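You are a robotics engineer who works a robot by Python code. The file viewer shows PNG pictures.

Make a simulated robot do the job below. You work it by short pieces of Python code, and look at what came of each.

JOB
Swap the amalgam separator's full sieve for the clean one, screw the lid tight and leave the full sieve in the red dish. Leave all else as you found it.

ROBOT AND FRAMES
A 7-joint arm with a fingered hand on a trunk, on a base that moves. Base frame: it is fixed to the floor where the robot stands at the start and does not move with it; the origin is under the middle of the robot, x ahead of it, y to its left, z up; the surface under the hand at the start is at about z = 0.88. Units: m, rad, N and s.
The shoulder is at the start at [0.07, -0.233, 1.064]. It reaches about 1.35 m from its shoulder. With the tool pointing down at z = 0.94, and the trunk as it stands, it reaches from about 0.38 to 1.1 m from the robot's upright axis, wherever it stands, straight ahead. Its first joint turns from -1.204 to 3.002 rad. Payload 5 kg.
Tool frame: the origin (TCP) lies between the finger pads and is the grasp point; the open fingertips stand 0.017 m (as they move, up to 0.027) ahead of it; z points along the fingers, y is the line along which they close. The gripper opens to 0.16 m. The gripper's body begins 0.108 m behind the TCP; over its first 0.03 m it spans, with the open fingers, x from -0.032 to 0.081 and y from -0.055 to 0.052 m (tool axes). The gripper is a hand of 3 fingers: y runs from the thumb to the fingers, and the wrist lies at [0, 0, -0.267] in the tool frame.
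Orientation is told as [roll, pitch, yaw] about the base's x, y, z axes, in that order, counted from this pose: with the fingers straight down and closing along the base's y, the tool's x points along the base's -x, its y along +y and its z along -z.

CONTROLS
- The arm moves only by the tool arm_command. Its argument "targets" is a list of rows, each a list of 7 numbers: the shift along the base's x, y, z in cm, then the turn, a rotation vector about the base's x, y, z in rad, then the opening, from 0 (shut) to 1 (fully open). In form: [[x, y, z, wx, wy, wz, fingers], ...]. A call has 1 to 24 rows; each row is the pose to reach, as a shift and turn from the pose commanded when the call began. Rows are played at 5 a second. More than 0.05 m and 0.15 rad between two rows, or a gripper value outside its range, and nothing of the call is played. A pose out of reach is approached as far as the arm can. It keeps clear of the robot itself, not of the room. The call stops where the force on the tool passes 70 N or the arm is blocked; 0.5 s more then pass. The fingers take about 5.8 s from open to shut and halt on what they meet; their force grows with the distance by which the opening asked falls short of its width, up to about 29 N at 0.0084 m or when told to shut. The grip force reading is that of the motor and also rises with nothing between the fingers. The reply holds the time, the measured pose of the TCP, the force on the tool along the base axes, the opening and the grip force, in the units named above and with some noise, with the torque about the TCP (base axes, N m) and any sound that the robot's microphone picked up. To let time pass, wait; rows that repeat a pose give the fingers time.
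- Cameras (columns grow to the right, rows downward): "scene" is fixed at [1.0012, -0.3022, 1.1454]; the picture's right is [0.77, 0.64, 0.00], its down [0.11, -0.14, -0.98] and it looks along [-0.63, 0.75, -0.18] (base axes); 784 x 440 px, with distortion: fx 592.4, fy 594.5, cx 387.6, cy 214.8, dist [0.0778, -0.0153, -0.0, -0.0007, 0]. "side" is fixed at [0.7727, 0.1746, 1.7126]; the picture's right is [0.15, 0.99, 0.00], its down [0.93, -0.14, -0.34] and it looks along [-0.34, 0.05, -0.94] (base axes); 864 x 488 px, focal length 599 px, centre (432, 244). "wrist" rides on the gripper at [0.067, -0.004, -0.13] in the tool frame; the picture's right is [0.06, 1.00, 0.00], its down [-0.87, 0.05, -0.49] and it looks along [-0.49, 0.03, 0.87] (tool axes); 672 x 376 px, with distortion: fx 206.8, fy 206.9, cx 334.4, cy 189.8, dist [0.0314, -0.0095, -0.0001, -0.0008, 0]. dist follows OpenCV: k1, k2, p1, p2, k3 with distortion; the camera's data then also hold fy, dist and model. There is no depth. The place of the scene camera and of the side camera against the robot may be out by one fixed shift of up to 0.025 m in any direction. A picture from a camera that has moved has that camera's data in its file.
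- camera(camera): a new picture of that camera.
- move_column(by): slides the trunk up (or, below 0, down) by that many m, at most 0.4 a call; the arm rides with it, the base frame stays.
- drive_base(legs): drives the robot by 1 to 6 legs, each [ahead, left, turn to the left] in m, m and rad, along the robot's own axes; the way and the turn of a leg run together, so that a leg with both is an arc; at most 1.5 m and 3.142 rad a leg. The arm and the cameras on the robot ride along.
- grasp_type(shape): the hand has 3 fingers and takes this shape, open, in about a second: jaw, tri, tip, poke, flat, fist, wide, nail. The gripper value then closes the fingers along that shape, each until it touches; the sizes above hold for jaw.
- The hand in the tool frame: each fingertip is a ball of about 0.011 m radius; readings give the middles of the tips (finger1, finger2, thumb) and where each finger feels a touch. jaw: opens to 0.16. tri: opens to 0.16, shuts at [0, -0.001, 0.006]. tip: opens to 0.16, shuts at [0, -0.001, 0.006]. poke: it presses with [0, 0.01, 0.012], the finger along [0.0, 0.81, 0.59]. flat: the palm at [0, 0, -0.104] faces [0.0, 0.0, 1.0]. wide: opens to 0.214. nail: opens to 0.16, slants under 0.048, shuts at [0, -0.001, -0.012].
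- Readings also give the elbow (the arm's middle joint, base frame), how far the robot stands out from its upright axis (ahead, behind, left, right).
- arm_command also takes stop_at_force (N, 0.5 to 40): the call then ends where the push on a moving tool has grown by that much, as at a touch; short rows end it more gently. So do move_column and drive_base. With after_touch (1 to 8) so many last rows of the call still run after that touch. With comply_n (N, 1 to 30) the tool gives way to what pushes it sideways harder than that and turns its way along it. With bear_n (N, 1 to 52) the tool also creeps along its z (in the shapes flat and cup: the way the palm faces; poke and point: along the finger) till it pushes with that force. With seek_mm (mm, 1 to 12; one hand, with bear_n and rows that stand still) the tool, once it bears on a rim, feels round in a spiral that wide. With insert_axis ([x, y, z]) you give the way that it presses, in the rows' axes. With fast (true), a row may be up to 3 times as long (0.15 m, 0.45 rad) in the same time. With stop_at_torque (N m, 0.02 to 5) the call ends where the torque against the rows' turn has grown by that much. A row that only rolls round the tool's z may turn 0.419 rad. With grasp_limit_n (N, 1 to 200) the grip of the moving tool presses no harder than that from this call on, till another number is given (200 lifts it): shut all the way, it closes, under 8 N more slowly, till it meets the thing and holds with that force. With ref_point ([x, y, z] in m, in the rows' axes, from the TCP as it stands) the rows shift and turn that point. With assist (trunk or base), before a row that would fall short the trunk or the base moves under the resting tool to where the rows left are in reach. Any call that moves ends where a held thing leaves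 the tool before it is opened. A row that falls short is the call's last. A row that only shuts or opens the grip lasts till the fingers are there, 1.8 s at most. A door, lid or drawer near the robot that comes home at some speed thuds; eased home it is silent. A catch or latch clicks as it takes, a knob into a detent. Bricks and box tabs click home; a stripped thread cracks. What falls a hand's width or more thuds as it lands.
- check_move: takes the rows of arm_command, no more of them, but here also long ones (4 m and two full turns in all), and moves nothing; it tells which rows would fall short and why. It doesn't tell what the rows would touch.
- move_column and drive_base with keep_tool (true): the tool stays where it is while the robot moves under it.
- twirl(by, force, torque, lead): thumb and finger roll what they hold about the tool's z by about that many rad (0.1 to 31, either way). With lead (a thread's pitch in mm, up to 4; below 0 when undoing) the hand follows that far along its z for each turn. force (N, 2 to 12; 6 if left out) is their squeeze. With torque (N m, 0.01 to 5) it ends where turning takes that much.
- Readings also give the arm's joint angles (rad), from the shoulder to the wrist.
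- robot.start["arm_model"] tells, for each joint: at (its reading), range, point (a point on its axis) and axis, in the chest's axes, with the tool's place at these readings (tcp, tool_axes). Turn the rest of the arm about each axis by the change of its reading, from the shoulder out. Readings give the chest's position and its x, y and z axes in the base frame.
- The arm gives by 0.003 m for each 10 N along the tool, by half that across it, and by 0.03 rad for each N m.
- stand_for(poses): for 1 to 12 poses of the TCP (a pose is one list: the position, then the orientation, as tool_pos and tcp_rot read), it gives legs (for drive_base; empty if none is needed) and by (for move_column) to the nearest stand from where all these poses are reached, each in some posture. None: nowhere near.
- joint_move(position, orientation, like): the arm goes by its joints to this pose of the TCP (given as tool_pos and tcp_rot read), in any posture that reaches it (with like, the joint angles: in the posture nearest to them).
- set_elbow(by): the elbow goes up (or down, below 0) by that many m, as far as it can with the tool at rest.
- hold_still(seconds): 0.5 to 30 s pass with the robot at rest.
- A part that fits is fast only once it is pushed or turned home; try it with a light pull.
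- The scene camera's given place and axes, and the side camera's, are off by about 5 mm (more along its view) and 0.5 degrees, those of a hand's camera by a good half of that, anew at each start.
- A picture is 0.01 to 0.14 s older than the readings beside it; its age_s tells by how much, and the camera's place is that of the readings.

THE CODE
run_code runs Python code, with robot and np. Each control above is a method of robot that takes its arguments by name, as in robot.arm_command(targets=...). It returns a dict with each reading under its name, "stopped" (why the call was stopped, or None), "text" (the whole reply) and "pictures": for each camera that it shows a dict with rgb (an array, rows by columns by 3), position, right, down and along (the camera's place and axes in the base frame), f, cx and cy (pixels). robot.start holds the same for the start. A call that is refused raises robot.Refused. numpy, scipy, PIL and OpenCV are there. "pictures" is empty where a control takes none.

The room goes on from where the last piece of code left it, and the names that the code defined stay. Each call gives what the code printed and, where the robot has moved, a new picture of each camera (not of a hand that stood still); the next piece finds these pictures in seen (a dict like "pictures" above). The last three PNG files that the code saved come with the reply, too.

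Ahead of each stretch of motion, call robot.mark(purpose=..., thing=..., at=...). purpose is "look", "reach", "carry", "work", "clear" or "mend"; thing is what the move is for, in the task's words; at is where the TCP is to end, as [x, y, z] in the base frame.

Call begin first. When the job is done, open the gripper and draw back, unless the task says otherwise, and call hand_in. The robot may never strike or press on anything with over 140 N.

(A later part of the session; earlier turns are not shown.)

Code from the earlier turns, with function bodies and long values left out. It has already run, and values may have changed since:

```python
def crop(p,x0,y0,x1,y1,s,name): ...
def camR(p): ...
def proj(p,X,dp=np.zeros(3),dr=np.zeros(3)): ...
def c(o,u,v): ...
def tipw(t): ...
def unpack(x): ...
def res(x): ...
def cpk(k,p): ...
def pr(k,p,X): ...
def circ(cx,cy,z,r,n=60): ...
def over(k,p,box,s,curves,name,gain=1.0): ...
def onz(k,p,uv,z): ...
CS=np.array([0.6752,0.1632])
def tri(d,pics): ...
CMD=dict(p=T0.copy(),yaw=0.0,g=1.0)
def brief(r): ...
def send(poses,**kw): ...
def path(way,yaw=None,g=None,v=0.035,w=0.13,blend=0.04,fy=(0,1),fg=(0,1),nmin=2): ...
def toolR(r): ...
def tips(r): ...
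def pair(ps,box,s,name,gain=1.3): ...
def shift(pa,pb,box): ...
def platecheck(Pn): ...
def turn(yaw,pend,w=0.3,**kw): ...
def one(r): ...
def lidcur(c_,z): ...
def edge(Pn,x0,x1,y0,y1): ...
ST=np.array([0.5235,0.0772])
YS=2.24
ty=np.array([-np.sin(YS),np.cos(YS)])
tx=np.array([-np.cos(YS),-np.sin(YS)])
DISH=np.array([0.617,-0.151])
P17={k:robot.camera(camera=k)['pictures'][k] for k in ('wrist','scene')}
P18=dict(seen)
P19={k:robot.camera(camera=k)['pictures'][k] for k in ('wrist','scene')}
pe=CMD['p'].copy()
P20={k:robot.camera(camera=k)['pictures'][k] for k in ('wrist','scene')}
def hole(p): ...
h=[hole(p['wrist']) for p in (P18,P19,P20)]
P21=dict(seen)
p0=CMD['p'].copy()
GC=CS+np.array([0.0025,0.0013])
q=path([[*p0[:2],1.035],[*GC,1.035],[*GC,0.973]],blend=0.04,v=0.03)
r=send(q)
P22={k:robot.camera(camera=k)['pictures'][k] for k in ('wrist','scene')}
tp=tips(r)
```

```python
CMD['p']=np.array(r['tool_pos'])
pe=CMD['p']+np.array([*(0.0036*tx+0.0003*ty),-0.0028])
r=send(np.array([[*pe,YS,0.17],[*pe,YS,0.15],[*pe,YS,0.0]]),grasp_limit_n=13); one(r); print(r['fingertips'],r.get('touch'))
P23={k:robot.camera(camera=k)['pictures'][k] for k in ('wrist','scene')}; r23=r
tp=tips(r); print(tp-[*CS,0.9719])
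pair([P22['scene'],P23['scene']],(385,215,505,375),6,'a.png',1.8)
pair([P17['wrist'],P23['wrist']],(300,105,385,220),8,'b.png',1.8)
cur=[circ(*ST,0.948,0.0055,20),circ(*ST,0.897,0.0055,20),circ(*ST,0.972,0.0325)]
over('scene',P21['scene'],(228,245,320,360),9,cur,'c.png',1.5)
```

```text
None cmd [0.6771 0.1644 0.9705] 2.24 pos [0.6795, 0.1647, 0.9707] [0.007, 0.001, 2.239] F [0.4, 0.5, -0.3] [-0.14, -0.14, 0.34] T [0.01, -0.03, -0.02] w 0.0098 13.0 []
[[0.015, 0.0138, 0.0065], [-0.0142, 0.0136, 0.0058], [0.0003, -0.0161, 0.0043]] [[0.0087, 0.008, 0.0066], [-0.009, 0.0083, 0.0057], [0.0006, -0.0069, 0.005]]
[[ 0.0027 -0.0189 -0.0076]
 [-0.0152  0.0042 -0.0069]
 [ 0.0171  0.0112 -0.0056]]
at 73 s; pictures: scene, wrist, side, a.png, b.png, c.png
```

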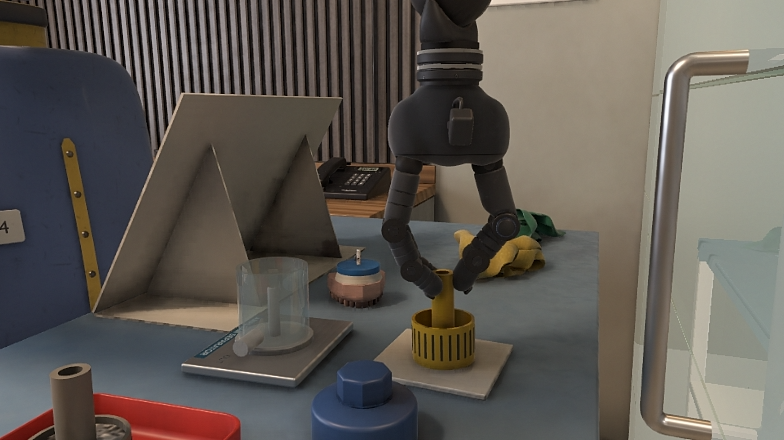

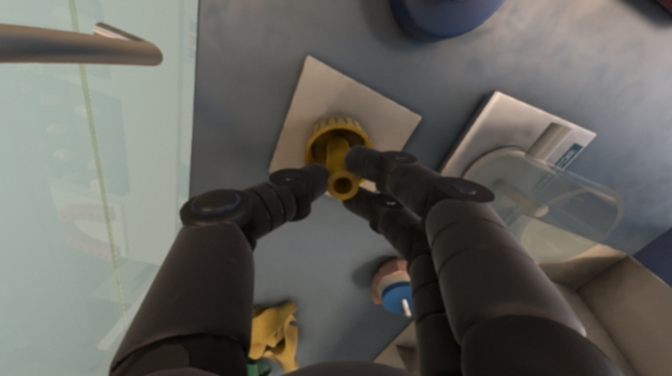

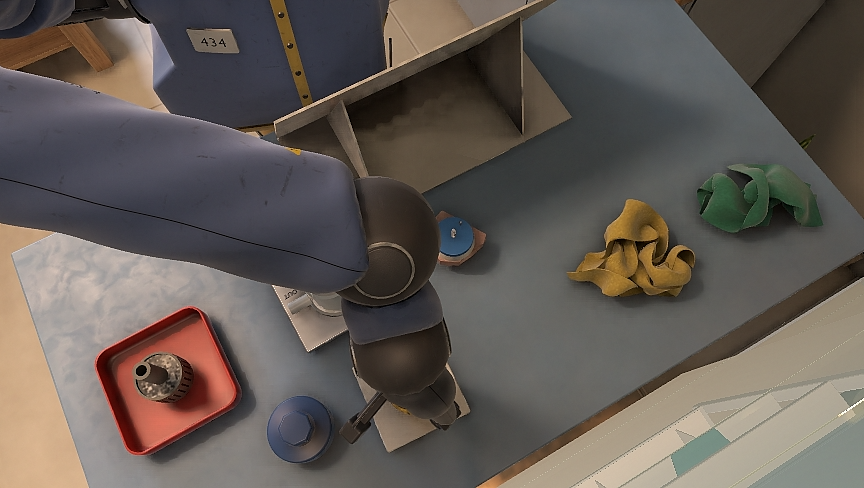

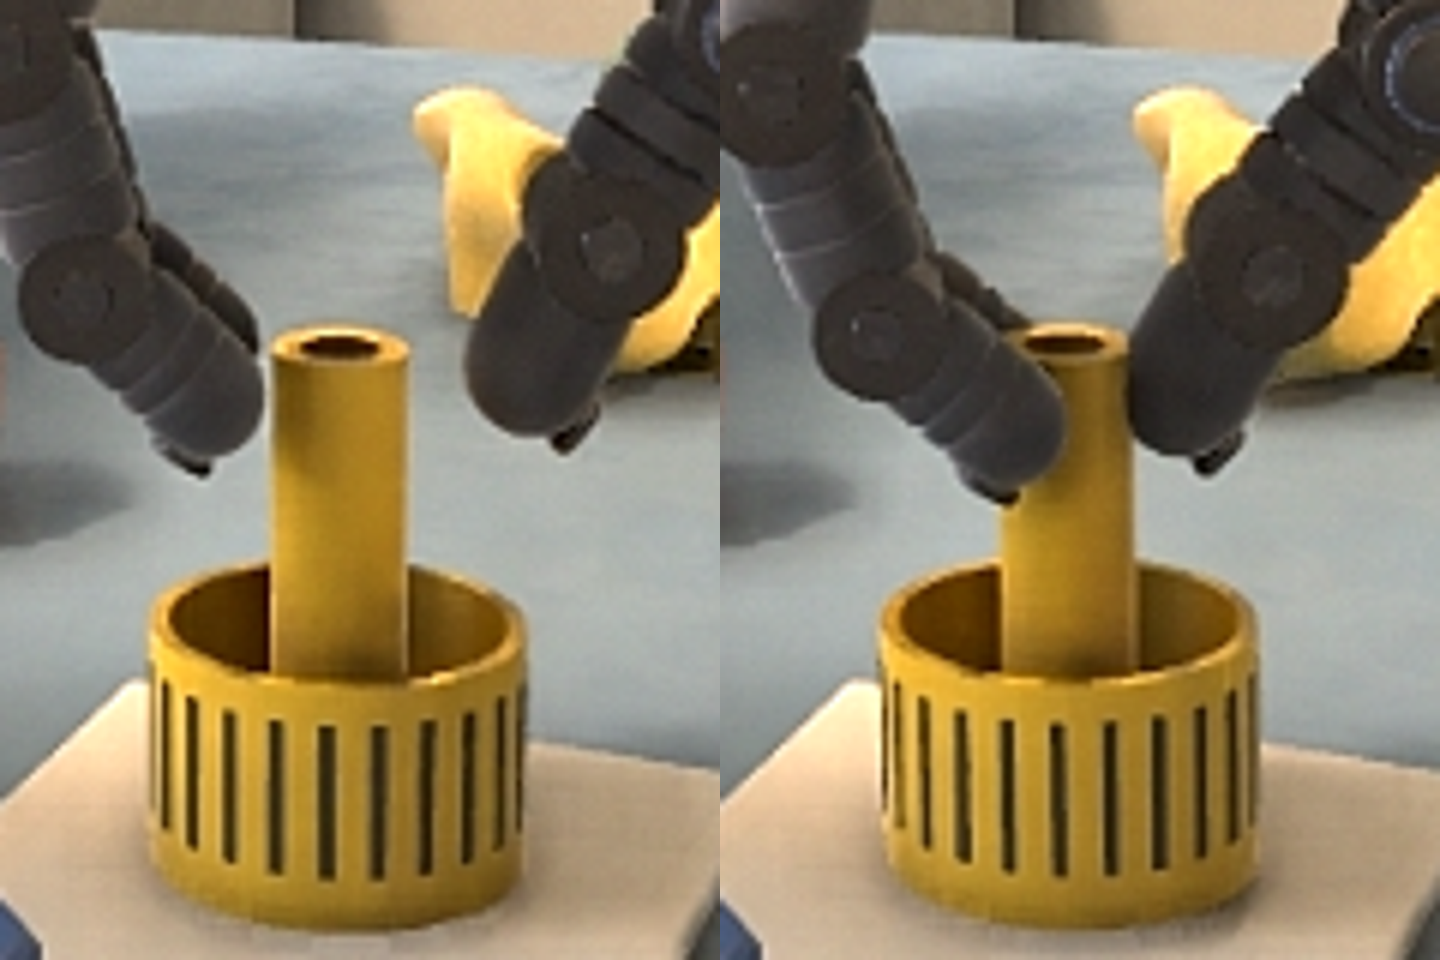

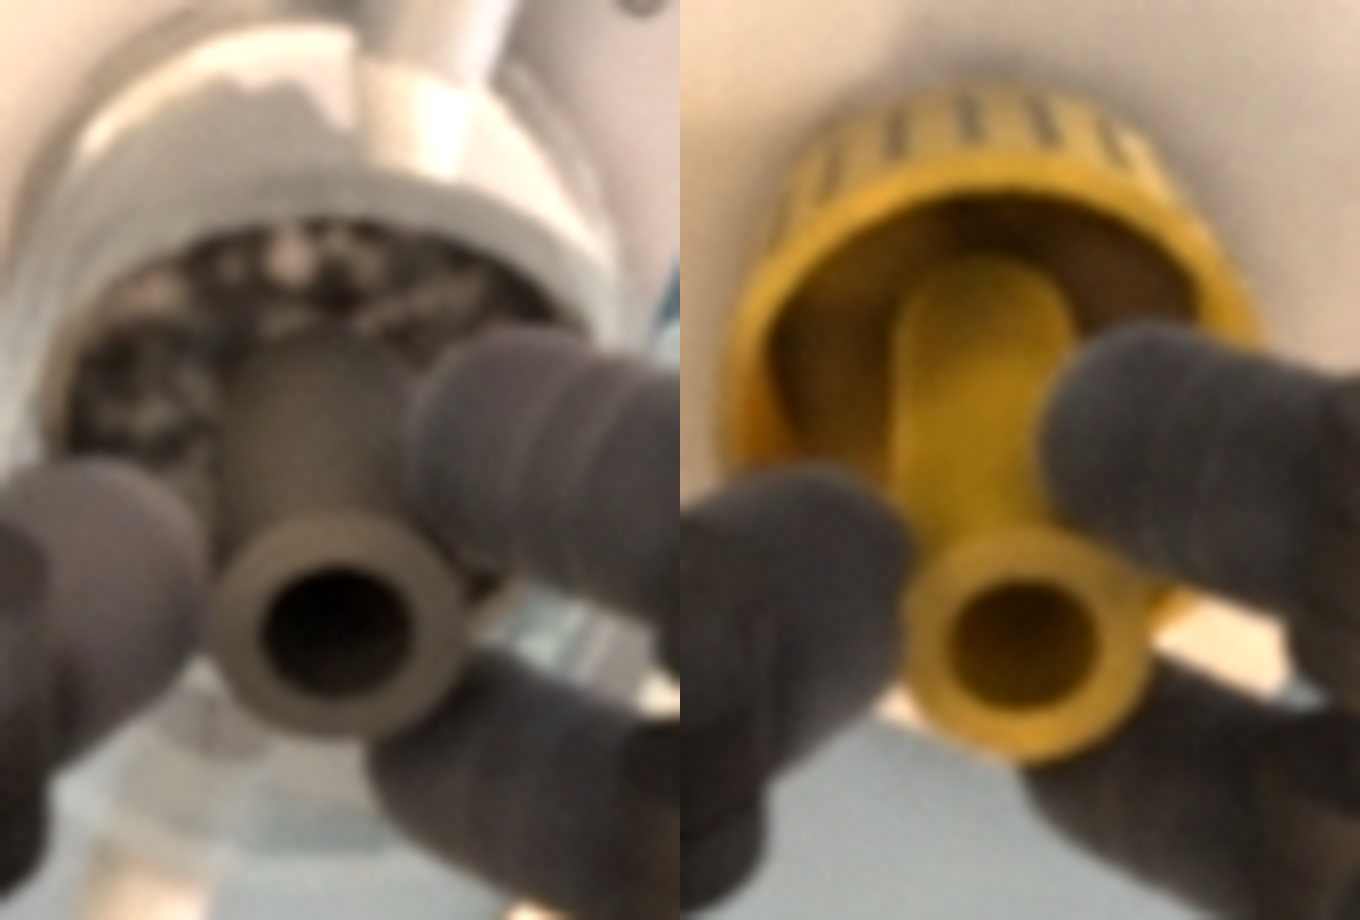

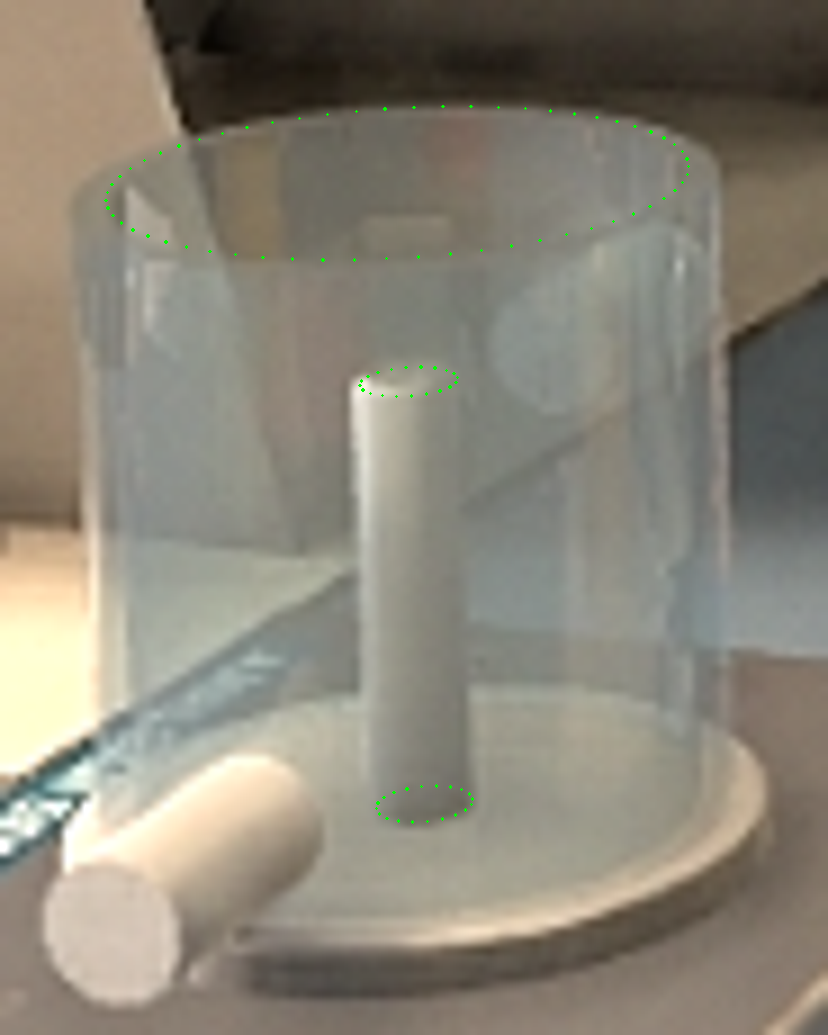

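```python
GJ=np.array([0.5257,0.0790])
robot.mark(purpose='carry',thing='clean sieve',at=[*map(float,GJ),0.9825])
p0=CMD['p'].copy(); tgt=GJ-np.array([0.002,-0.001])
q1=np.array([[*p0[:2],p0[2]+0.005,YS,0]])
CMD['p']=q1[-1,:3].copy()
q2=path([[*p0[:2],1.082],[*tgt,1.082],[*tgt,1.068]],blend=0.055,v=0.024)
CMD['p']=p0
q=np.vstack([q1,q2,[*tgt,1.064,YS,0]]); print(len(q))
r=send(q); one(r); print(r['fingertips'],r.get('touch'))
```

```text
17
None cmd [0.5237 0.08   1.064 ] 2.24 pos [0.5253, 0.0785, 1.0639] [0.005, 0.001, 2.239] F [-0.6, -0.3, -0.4] None T [-0.06, -0.03, 0.01] w 0.0099 12.8 []
[[0.015, 0.0138, 0.0065], [-0.0142, 0.0136, 0.0058], [0.0003, -0.0161, 0.0043]] [[0.0092, 0.0075, 0.006], [-0.009, 0.0076, 0.0055], [0.0, -0.0066, 0.0042]]
at 77 s; pictures: scene, wrist, side
```

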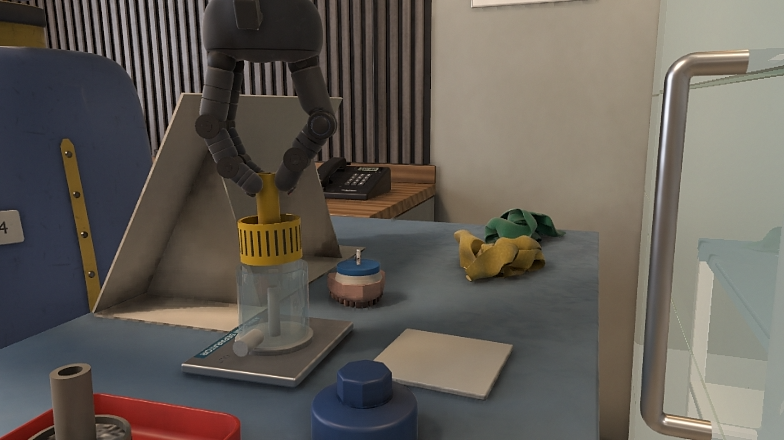

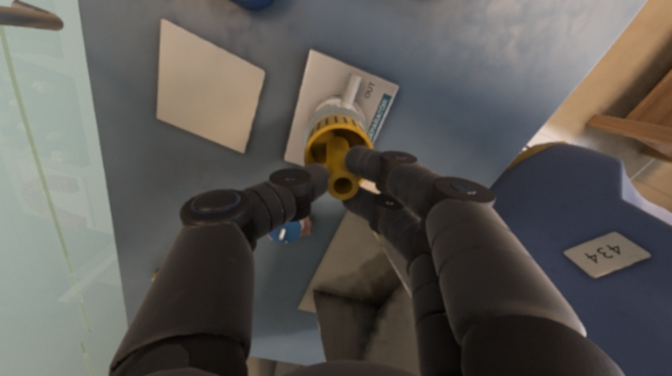

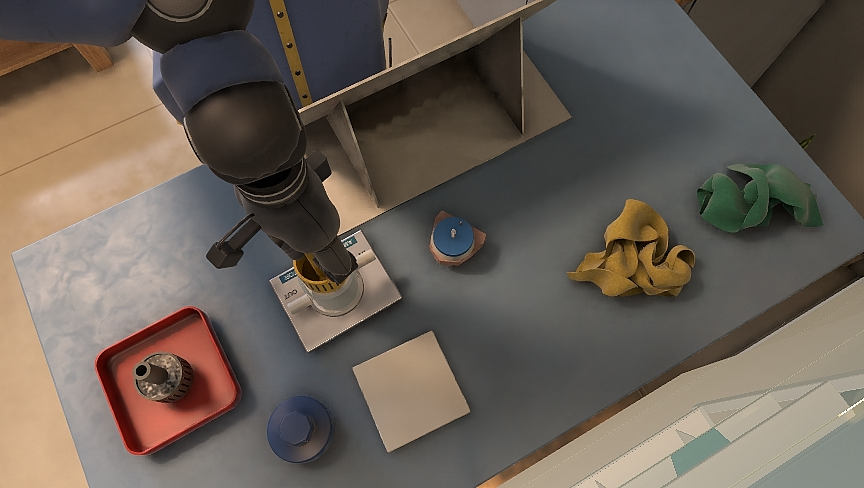

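```python
P24=dict(seen); r24=r
zb=r['tool_pos'][2]-0.0862
cur=[circ(*ST,zb,0.0305),circ(*ST,zb+0.041,0.0305)]
over('scene',P24['scene'],(222,170,322,300),9,cur,'a.png',1.6)
over('side',P24['side'],(285,235,370,320),12,cur,'b.png',1.6)
pair([P23['wrist'],P24['wrist']],(295,90,385,210),8,'c.png',1.6)
```

```text
at 77 s; pictures: a.png, b.png, c.png
```

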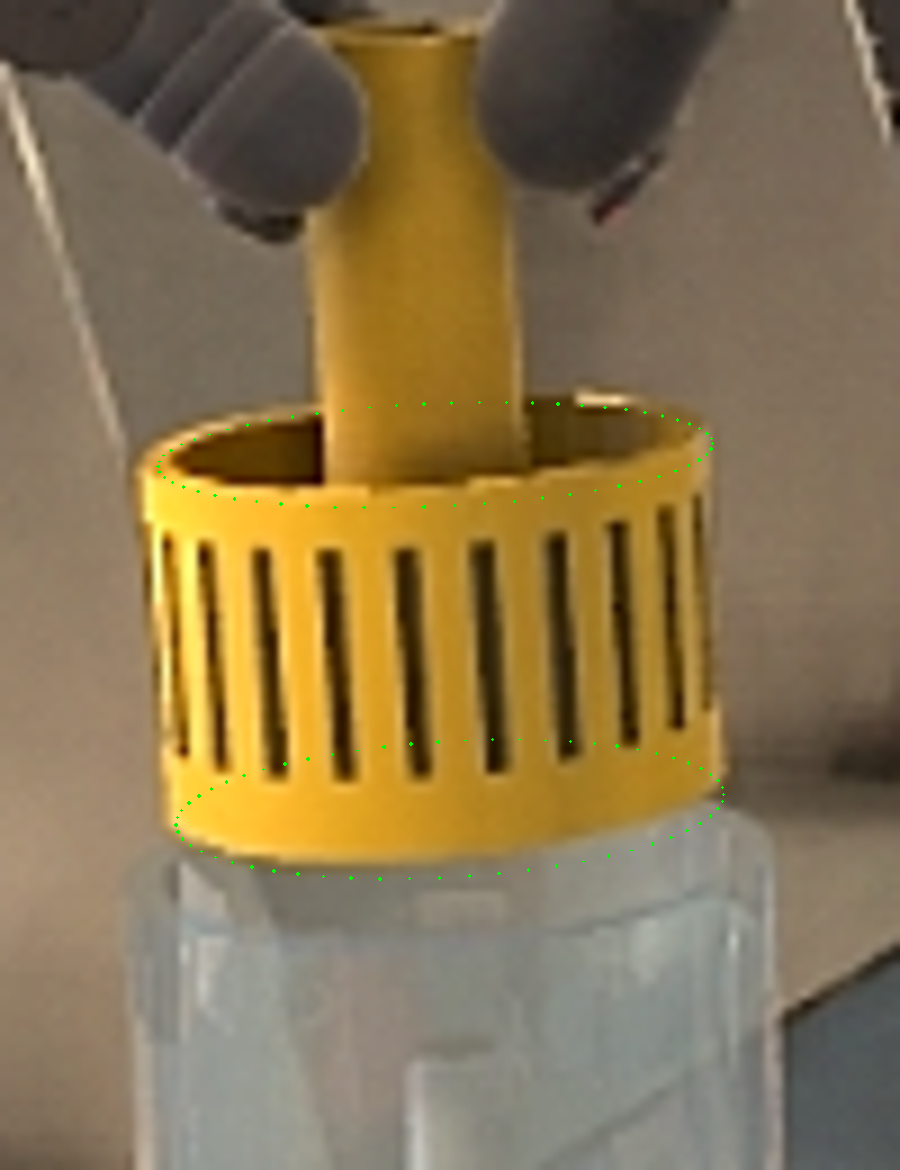

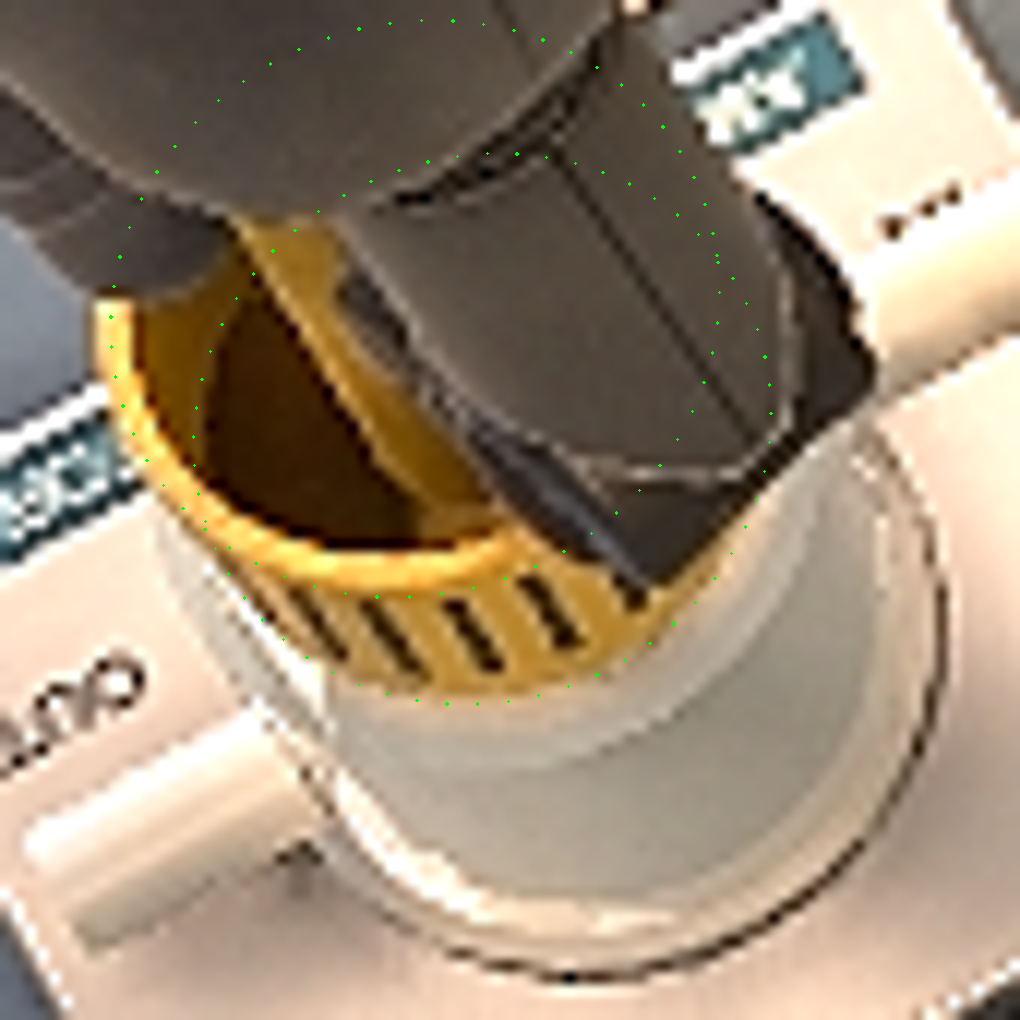

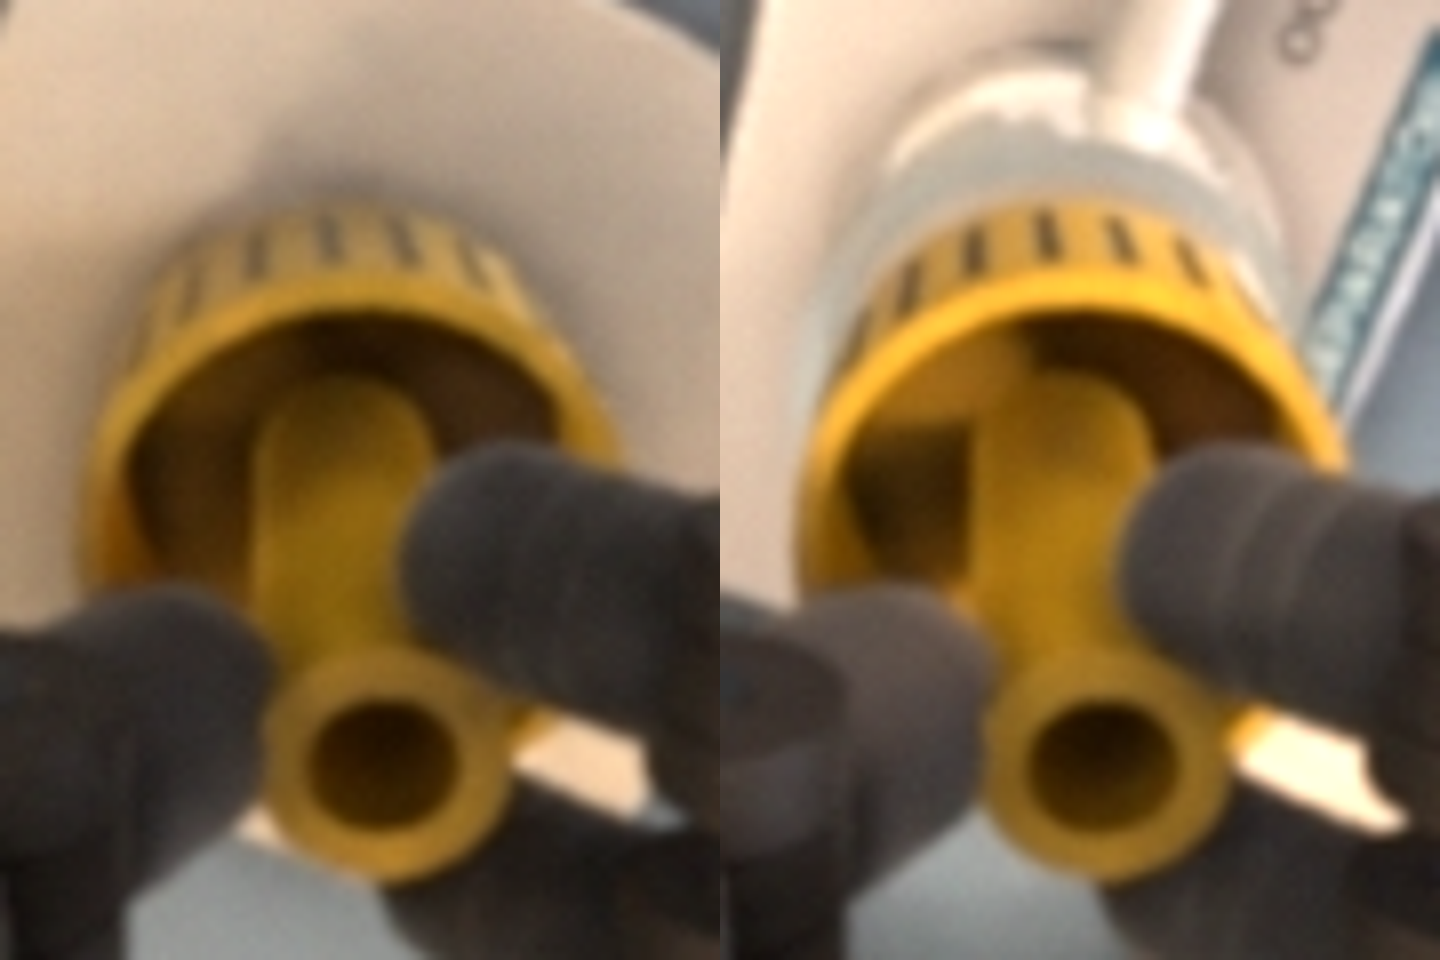

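```python
pe=CMD['p']+[0.0003,0.0006,0]
q=np.array([[pe[0],pe[1],z,YS,0] for z in (1.062,1.059,1.056,1.053,1.049,1.045,1.041,1.038,1.036)])
r=send(q,stop_at_force=2.5); one(r)
P25={k:robot.camera(camera=k)['pictures'][k] for k in ('wrist','scene','side')}; r25=r
zb=r['tool_pos'][2]-0.0852
cur=[circ(*ST,zb,0.0305),circ(*ST,zb+0.041,0.031)]
over('scene',P25['scene'],(222,195,322,325),9,cur,'a.png',1.6)
over('side',P25['side'],(285,235,370,320),12,cur,'b.png',1.6)
cur=[circ(*ST,0.948,0.006,20),circ(*ST,0.972,0.032),circ(*ST,0.972,0.036)]
over('side',P21['side'],(285,235,370,320),12,cur,'c.png',1.2)
```

```text
stopped in row 7: the force on the tool changed by as much as was asked; the commanded pose now lies on the row's line, as far along as the tool got cmd [0.5262 0.0788 1.051 ] 2.241 pos [0.5262, 0.0788, 1.051] [0.007, 0.001, 2.241] F [0.0, -0.6, 0.2] None T [-0.03, 0.01, 0.02] w 0.0098 13.3 []
at 79 s; pictures: scene, wrist, side, a.png, b.png, c.png
```

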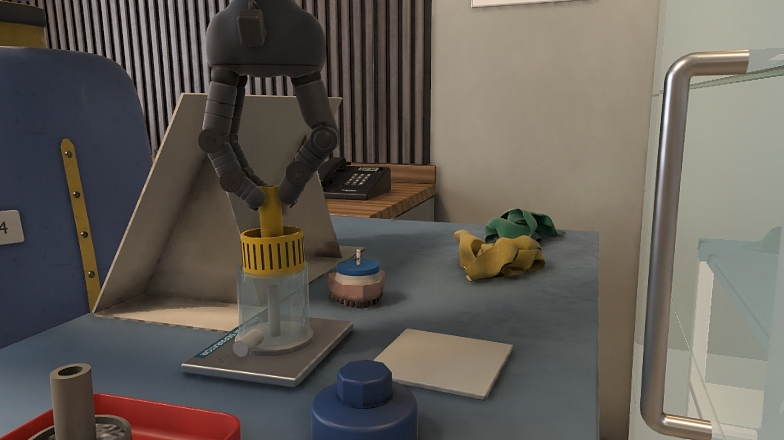

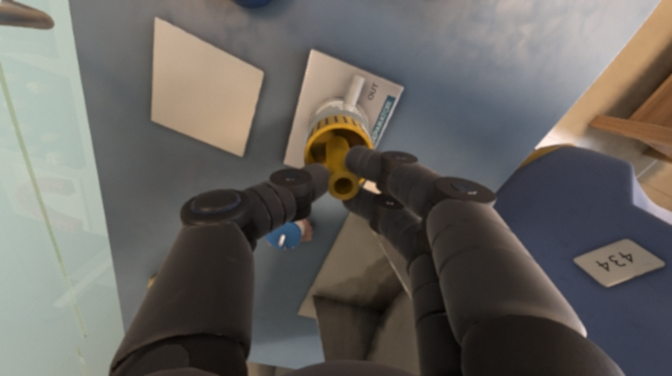

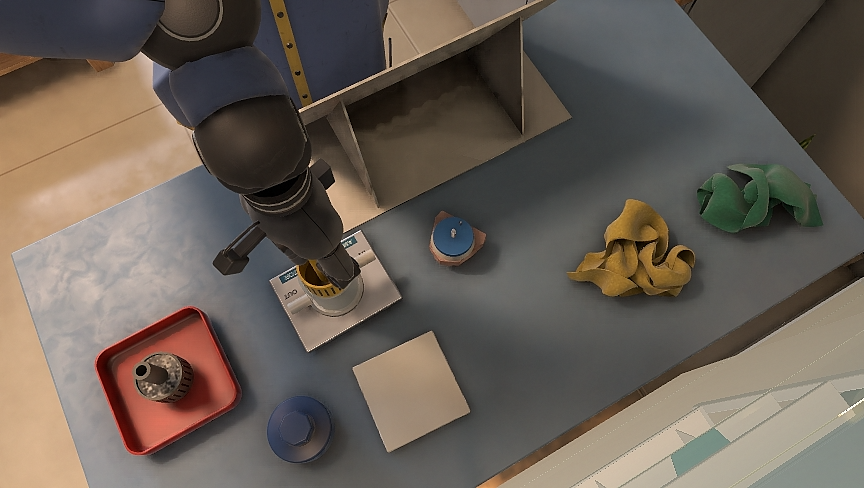

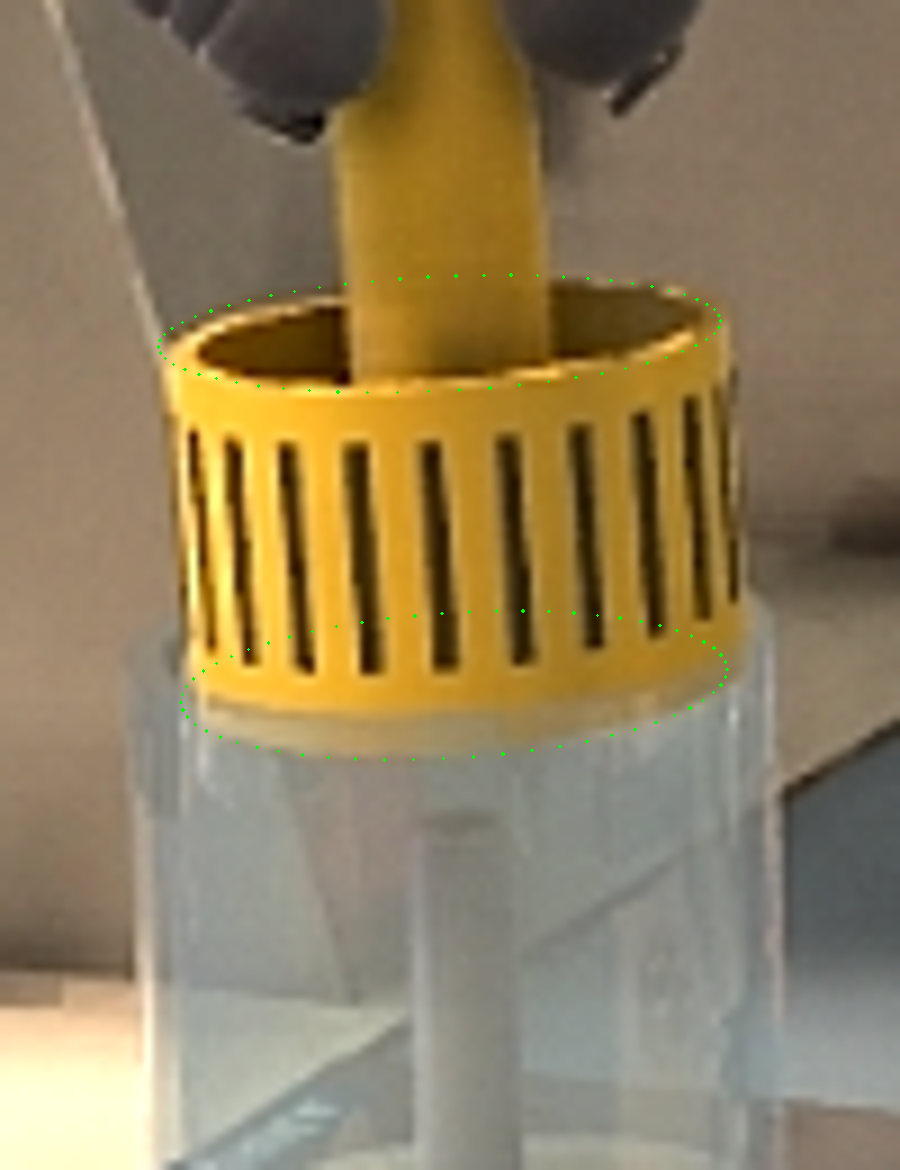

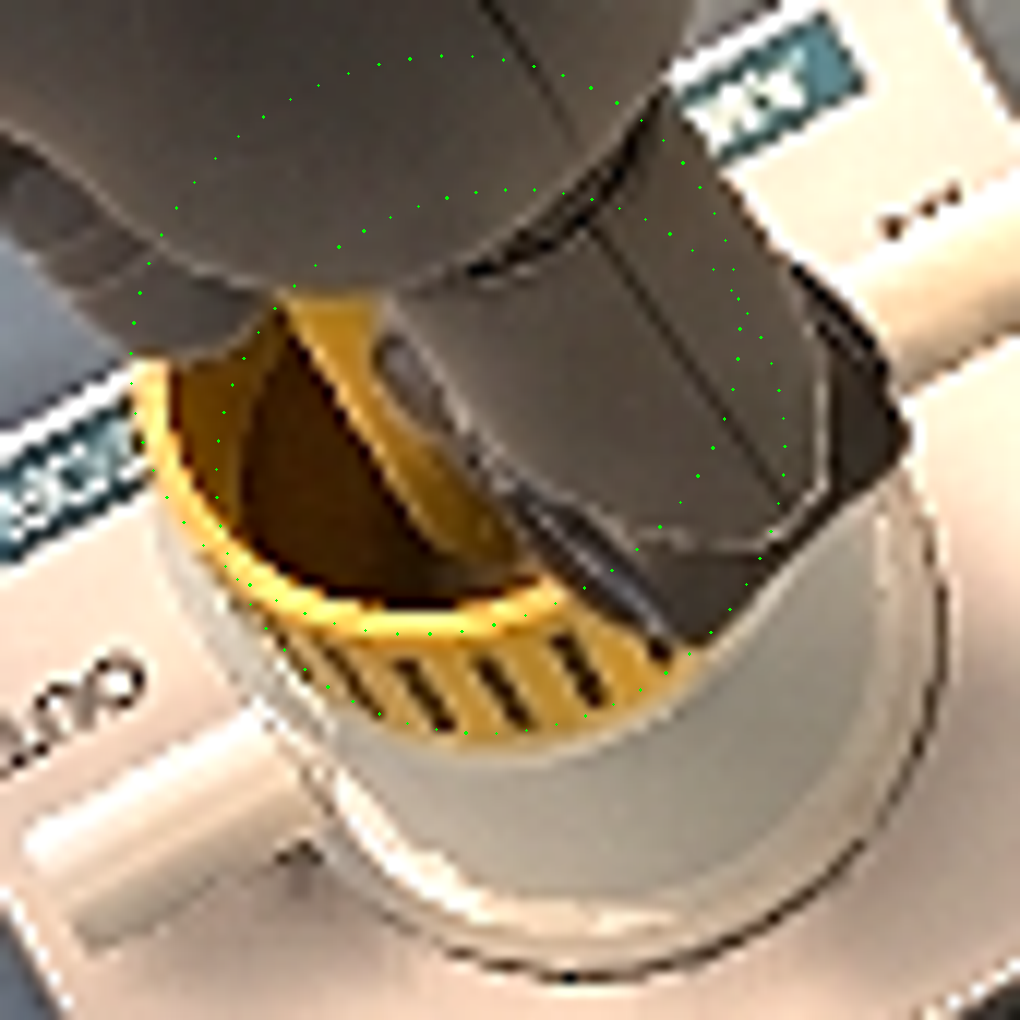

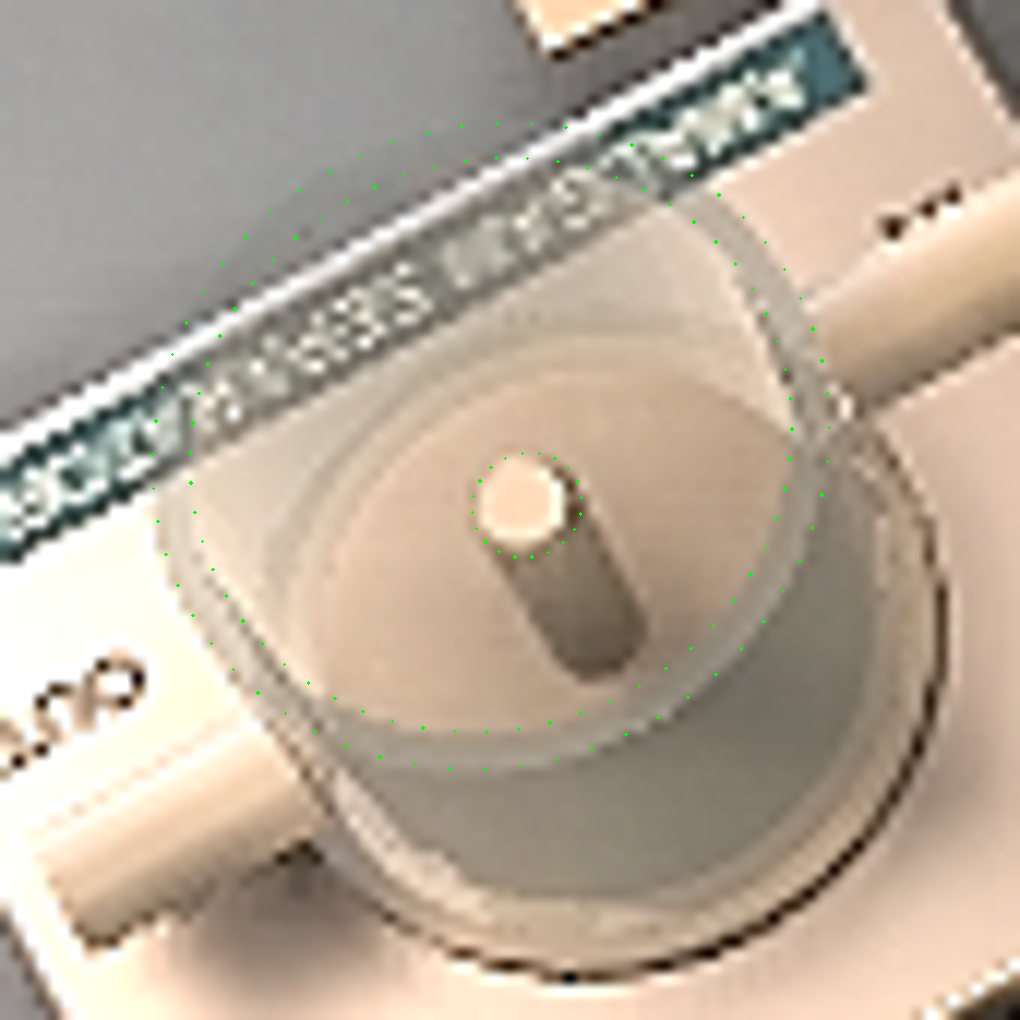

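```python
pe=CMD['p']+[-0.0017,-0.0013,0]
q=np.array([[pe[0],pe[1],z,YS,0] for z in (1.051,1.0503,1.0485,1.046,1.043,1.040,1.0375,1.036)])
r=send(q,stop_at_force=2.5); one(r)
def sievecheck():
    Pn={k:robot.camera(camera=k)['pictures'][k] for k in ('wrist','scene','side')}
    zb=r['tool_pos'][2]-0.0850
    cur=[circ(*ST,zb,0.0305),circ(*ST,zb+0.0405,0.031)]
    over('scene',Pn['scene'],(222,195,322,355),7,cur,'a.png',1.6)
    over('side',Pn['side'],(285,235,370,320),12,cur,'b.png',1.6)
    return Pn
P26=sievecheck()
```

```text
None cmd [0.5245 0.0775 1.036 ] 2.24 pos [0.5252, 0.0779, 1.0358] [0.005, 0.001, 2.239] F [-0.3, -0.9, -0.9] None T [-0.02, 0.02, -0.01] w 0.0098 12.9 []
at 81 s; pictures: scene, wrist, side, a.png, b.png
```

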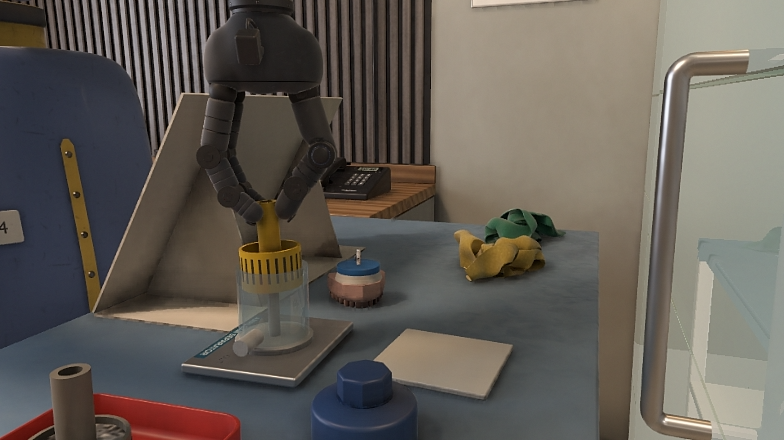

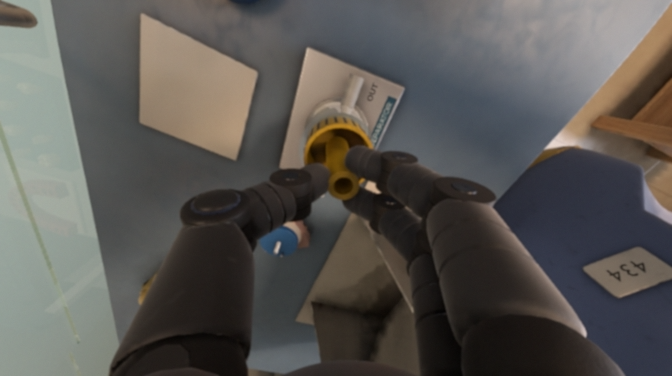

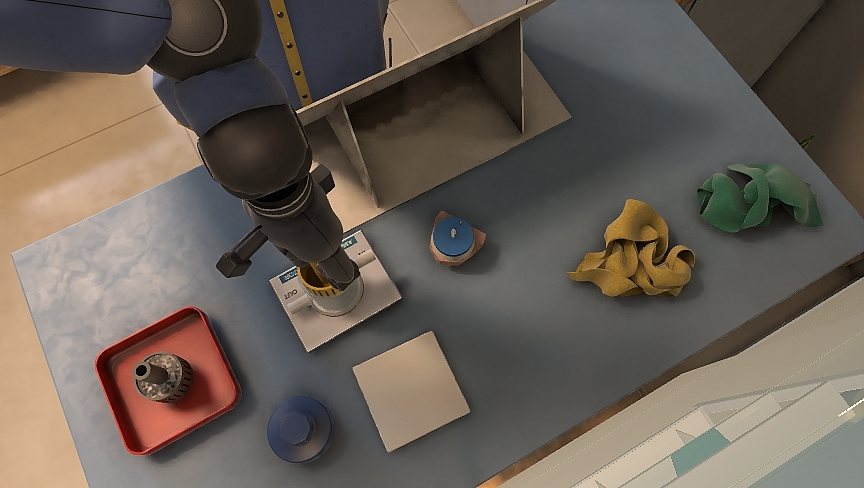

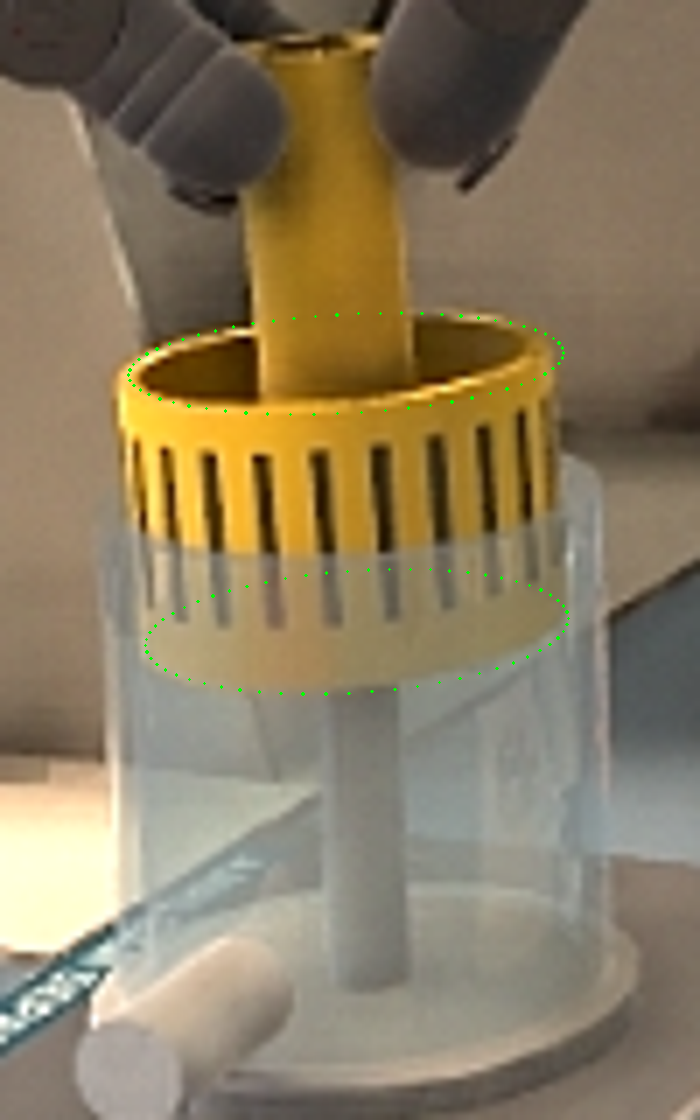

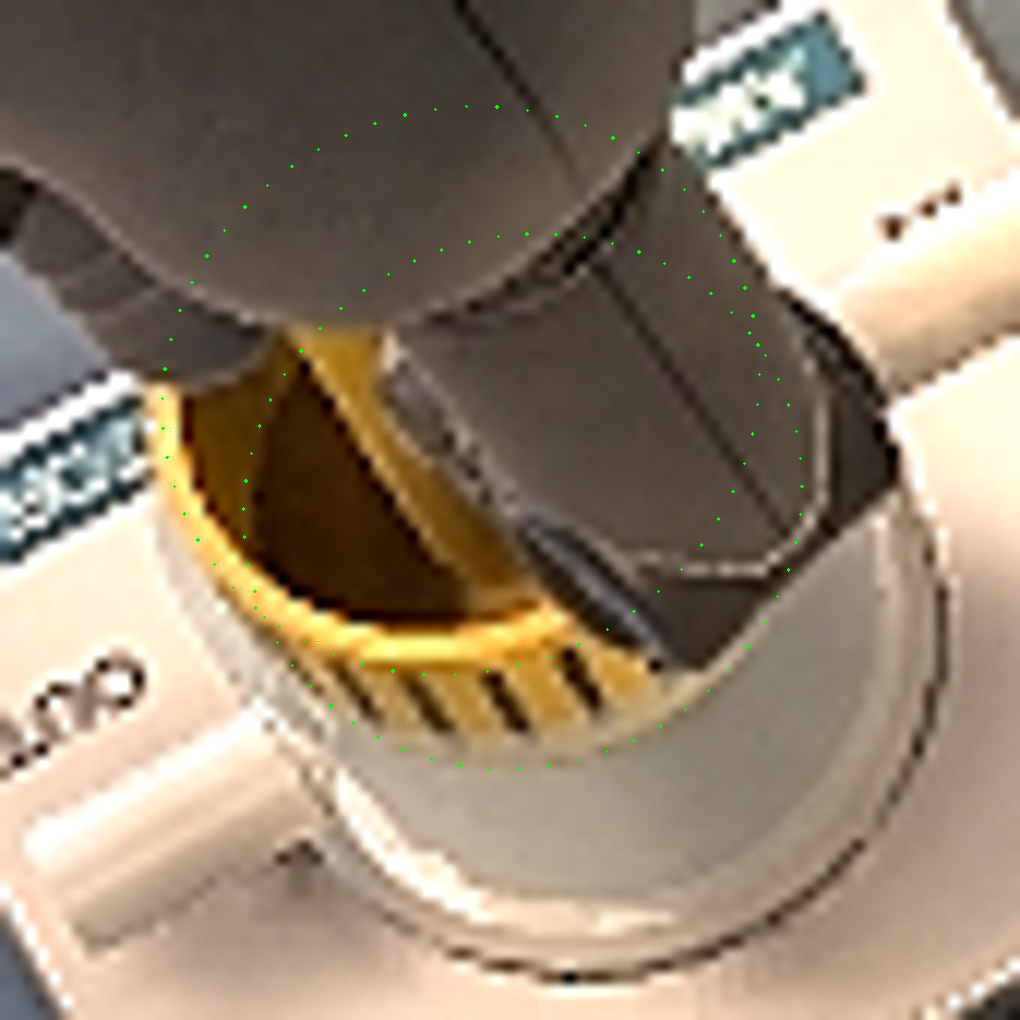

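```python
p0=CMD['p'].copy(); u=np.array([0.68,0.73])
zs=[1.0355,1.034,1.0325,1.031,1.029,1.026,1.022,1.017,1.012,1.007,1.002,0.997,0.992,0.988,0.985,0.983,0.9815,0.980]
q=np.array([[*(p0[:2]+u*(0.0007+0.0012*np.clip((1.03-z)/0.035,0,1))),z,YS,0] for z in zs])
r=send(q,stop_at_force=3.5); one(r); print(r['fingertips'],r.get('touch'))
P27=sievecheck()
```

```text
stopped in row 18: the force on the tool changed by as much as was asked; the commanded pose now lies on the row's line, as far along as the tool got cmd [0.5263 0.0801 0.9813] 2.239 pos [0.5263, 0.0801, 0.9813] [0.007, 0.001, 2.239] F [-0.4, 0.1, 1.2] None T [0.0, 0.0, -0.02] w 0.0091 13.3 []
[[0.015, 0.0138, 0.0065], [-0.0142, 0.0136, 0.0058], [0.0003, -0.0161, 0.0043]] [[0.0081, 0.0088, 0.0067], [-0.0093, 0.0087, 0.0059], [0.0004, -0.0068, 0.0059]]
at 85 s; pictures: scene, wrist, side, a.png, b.png
```

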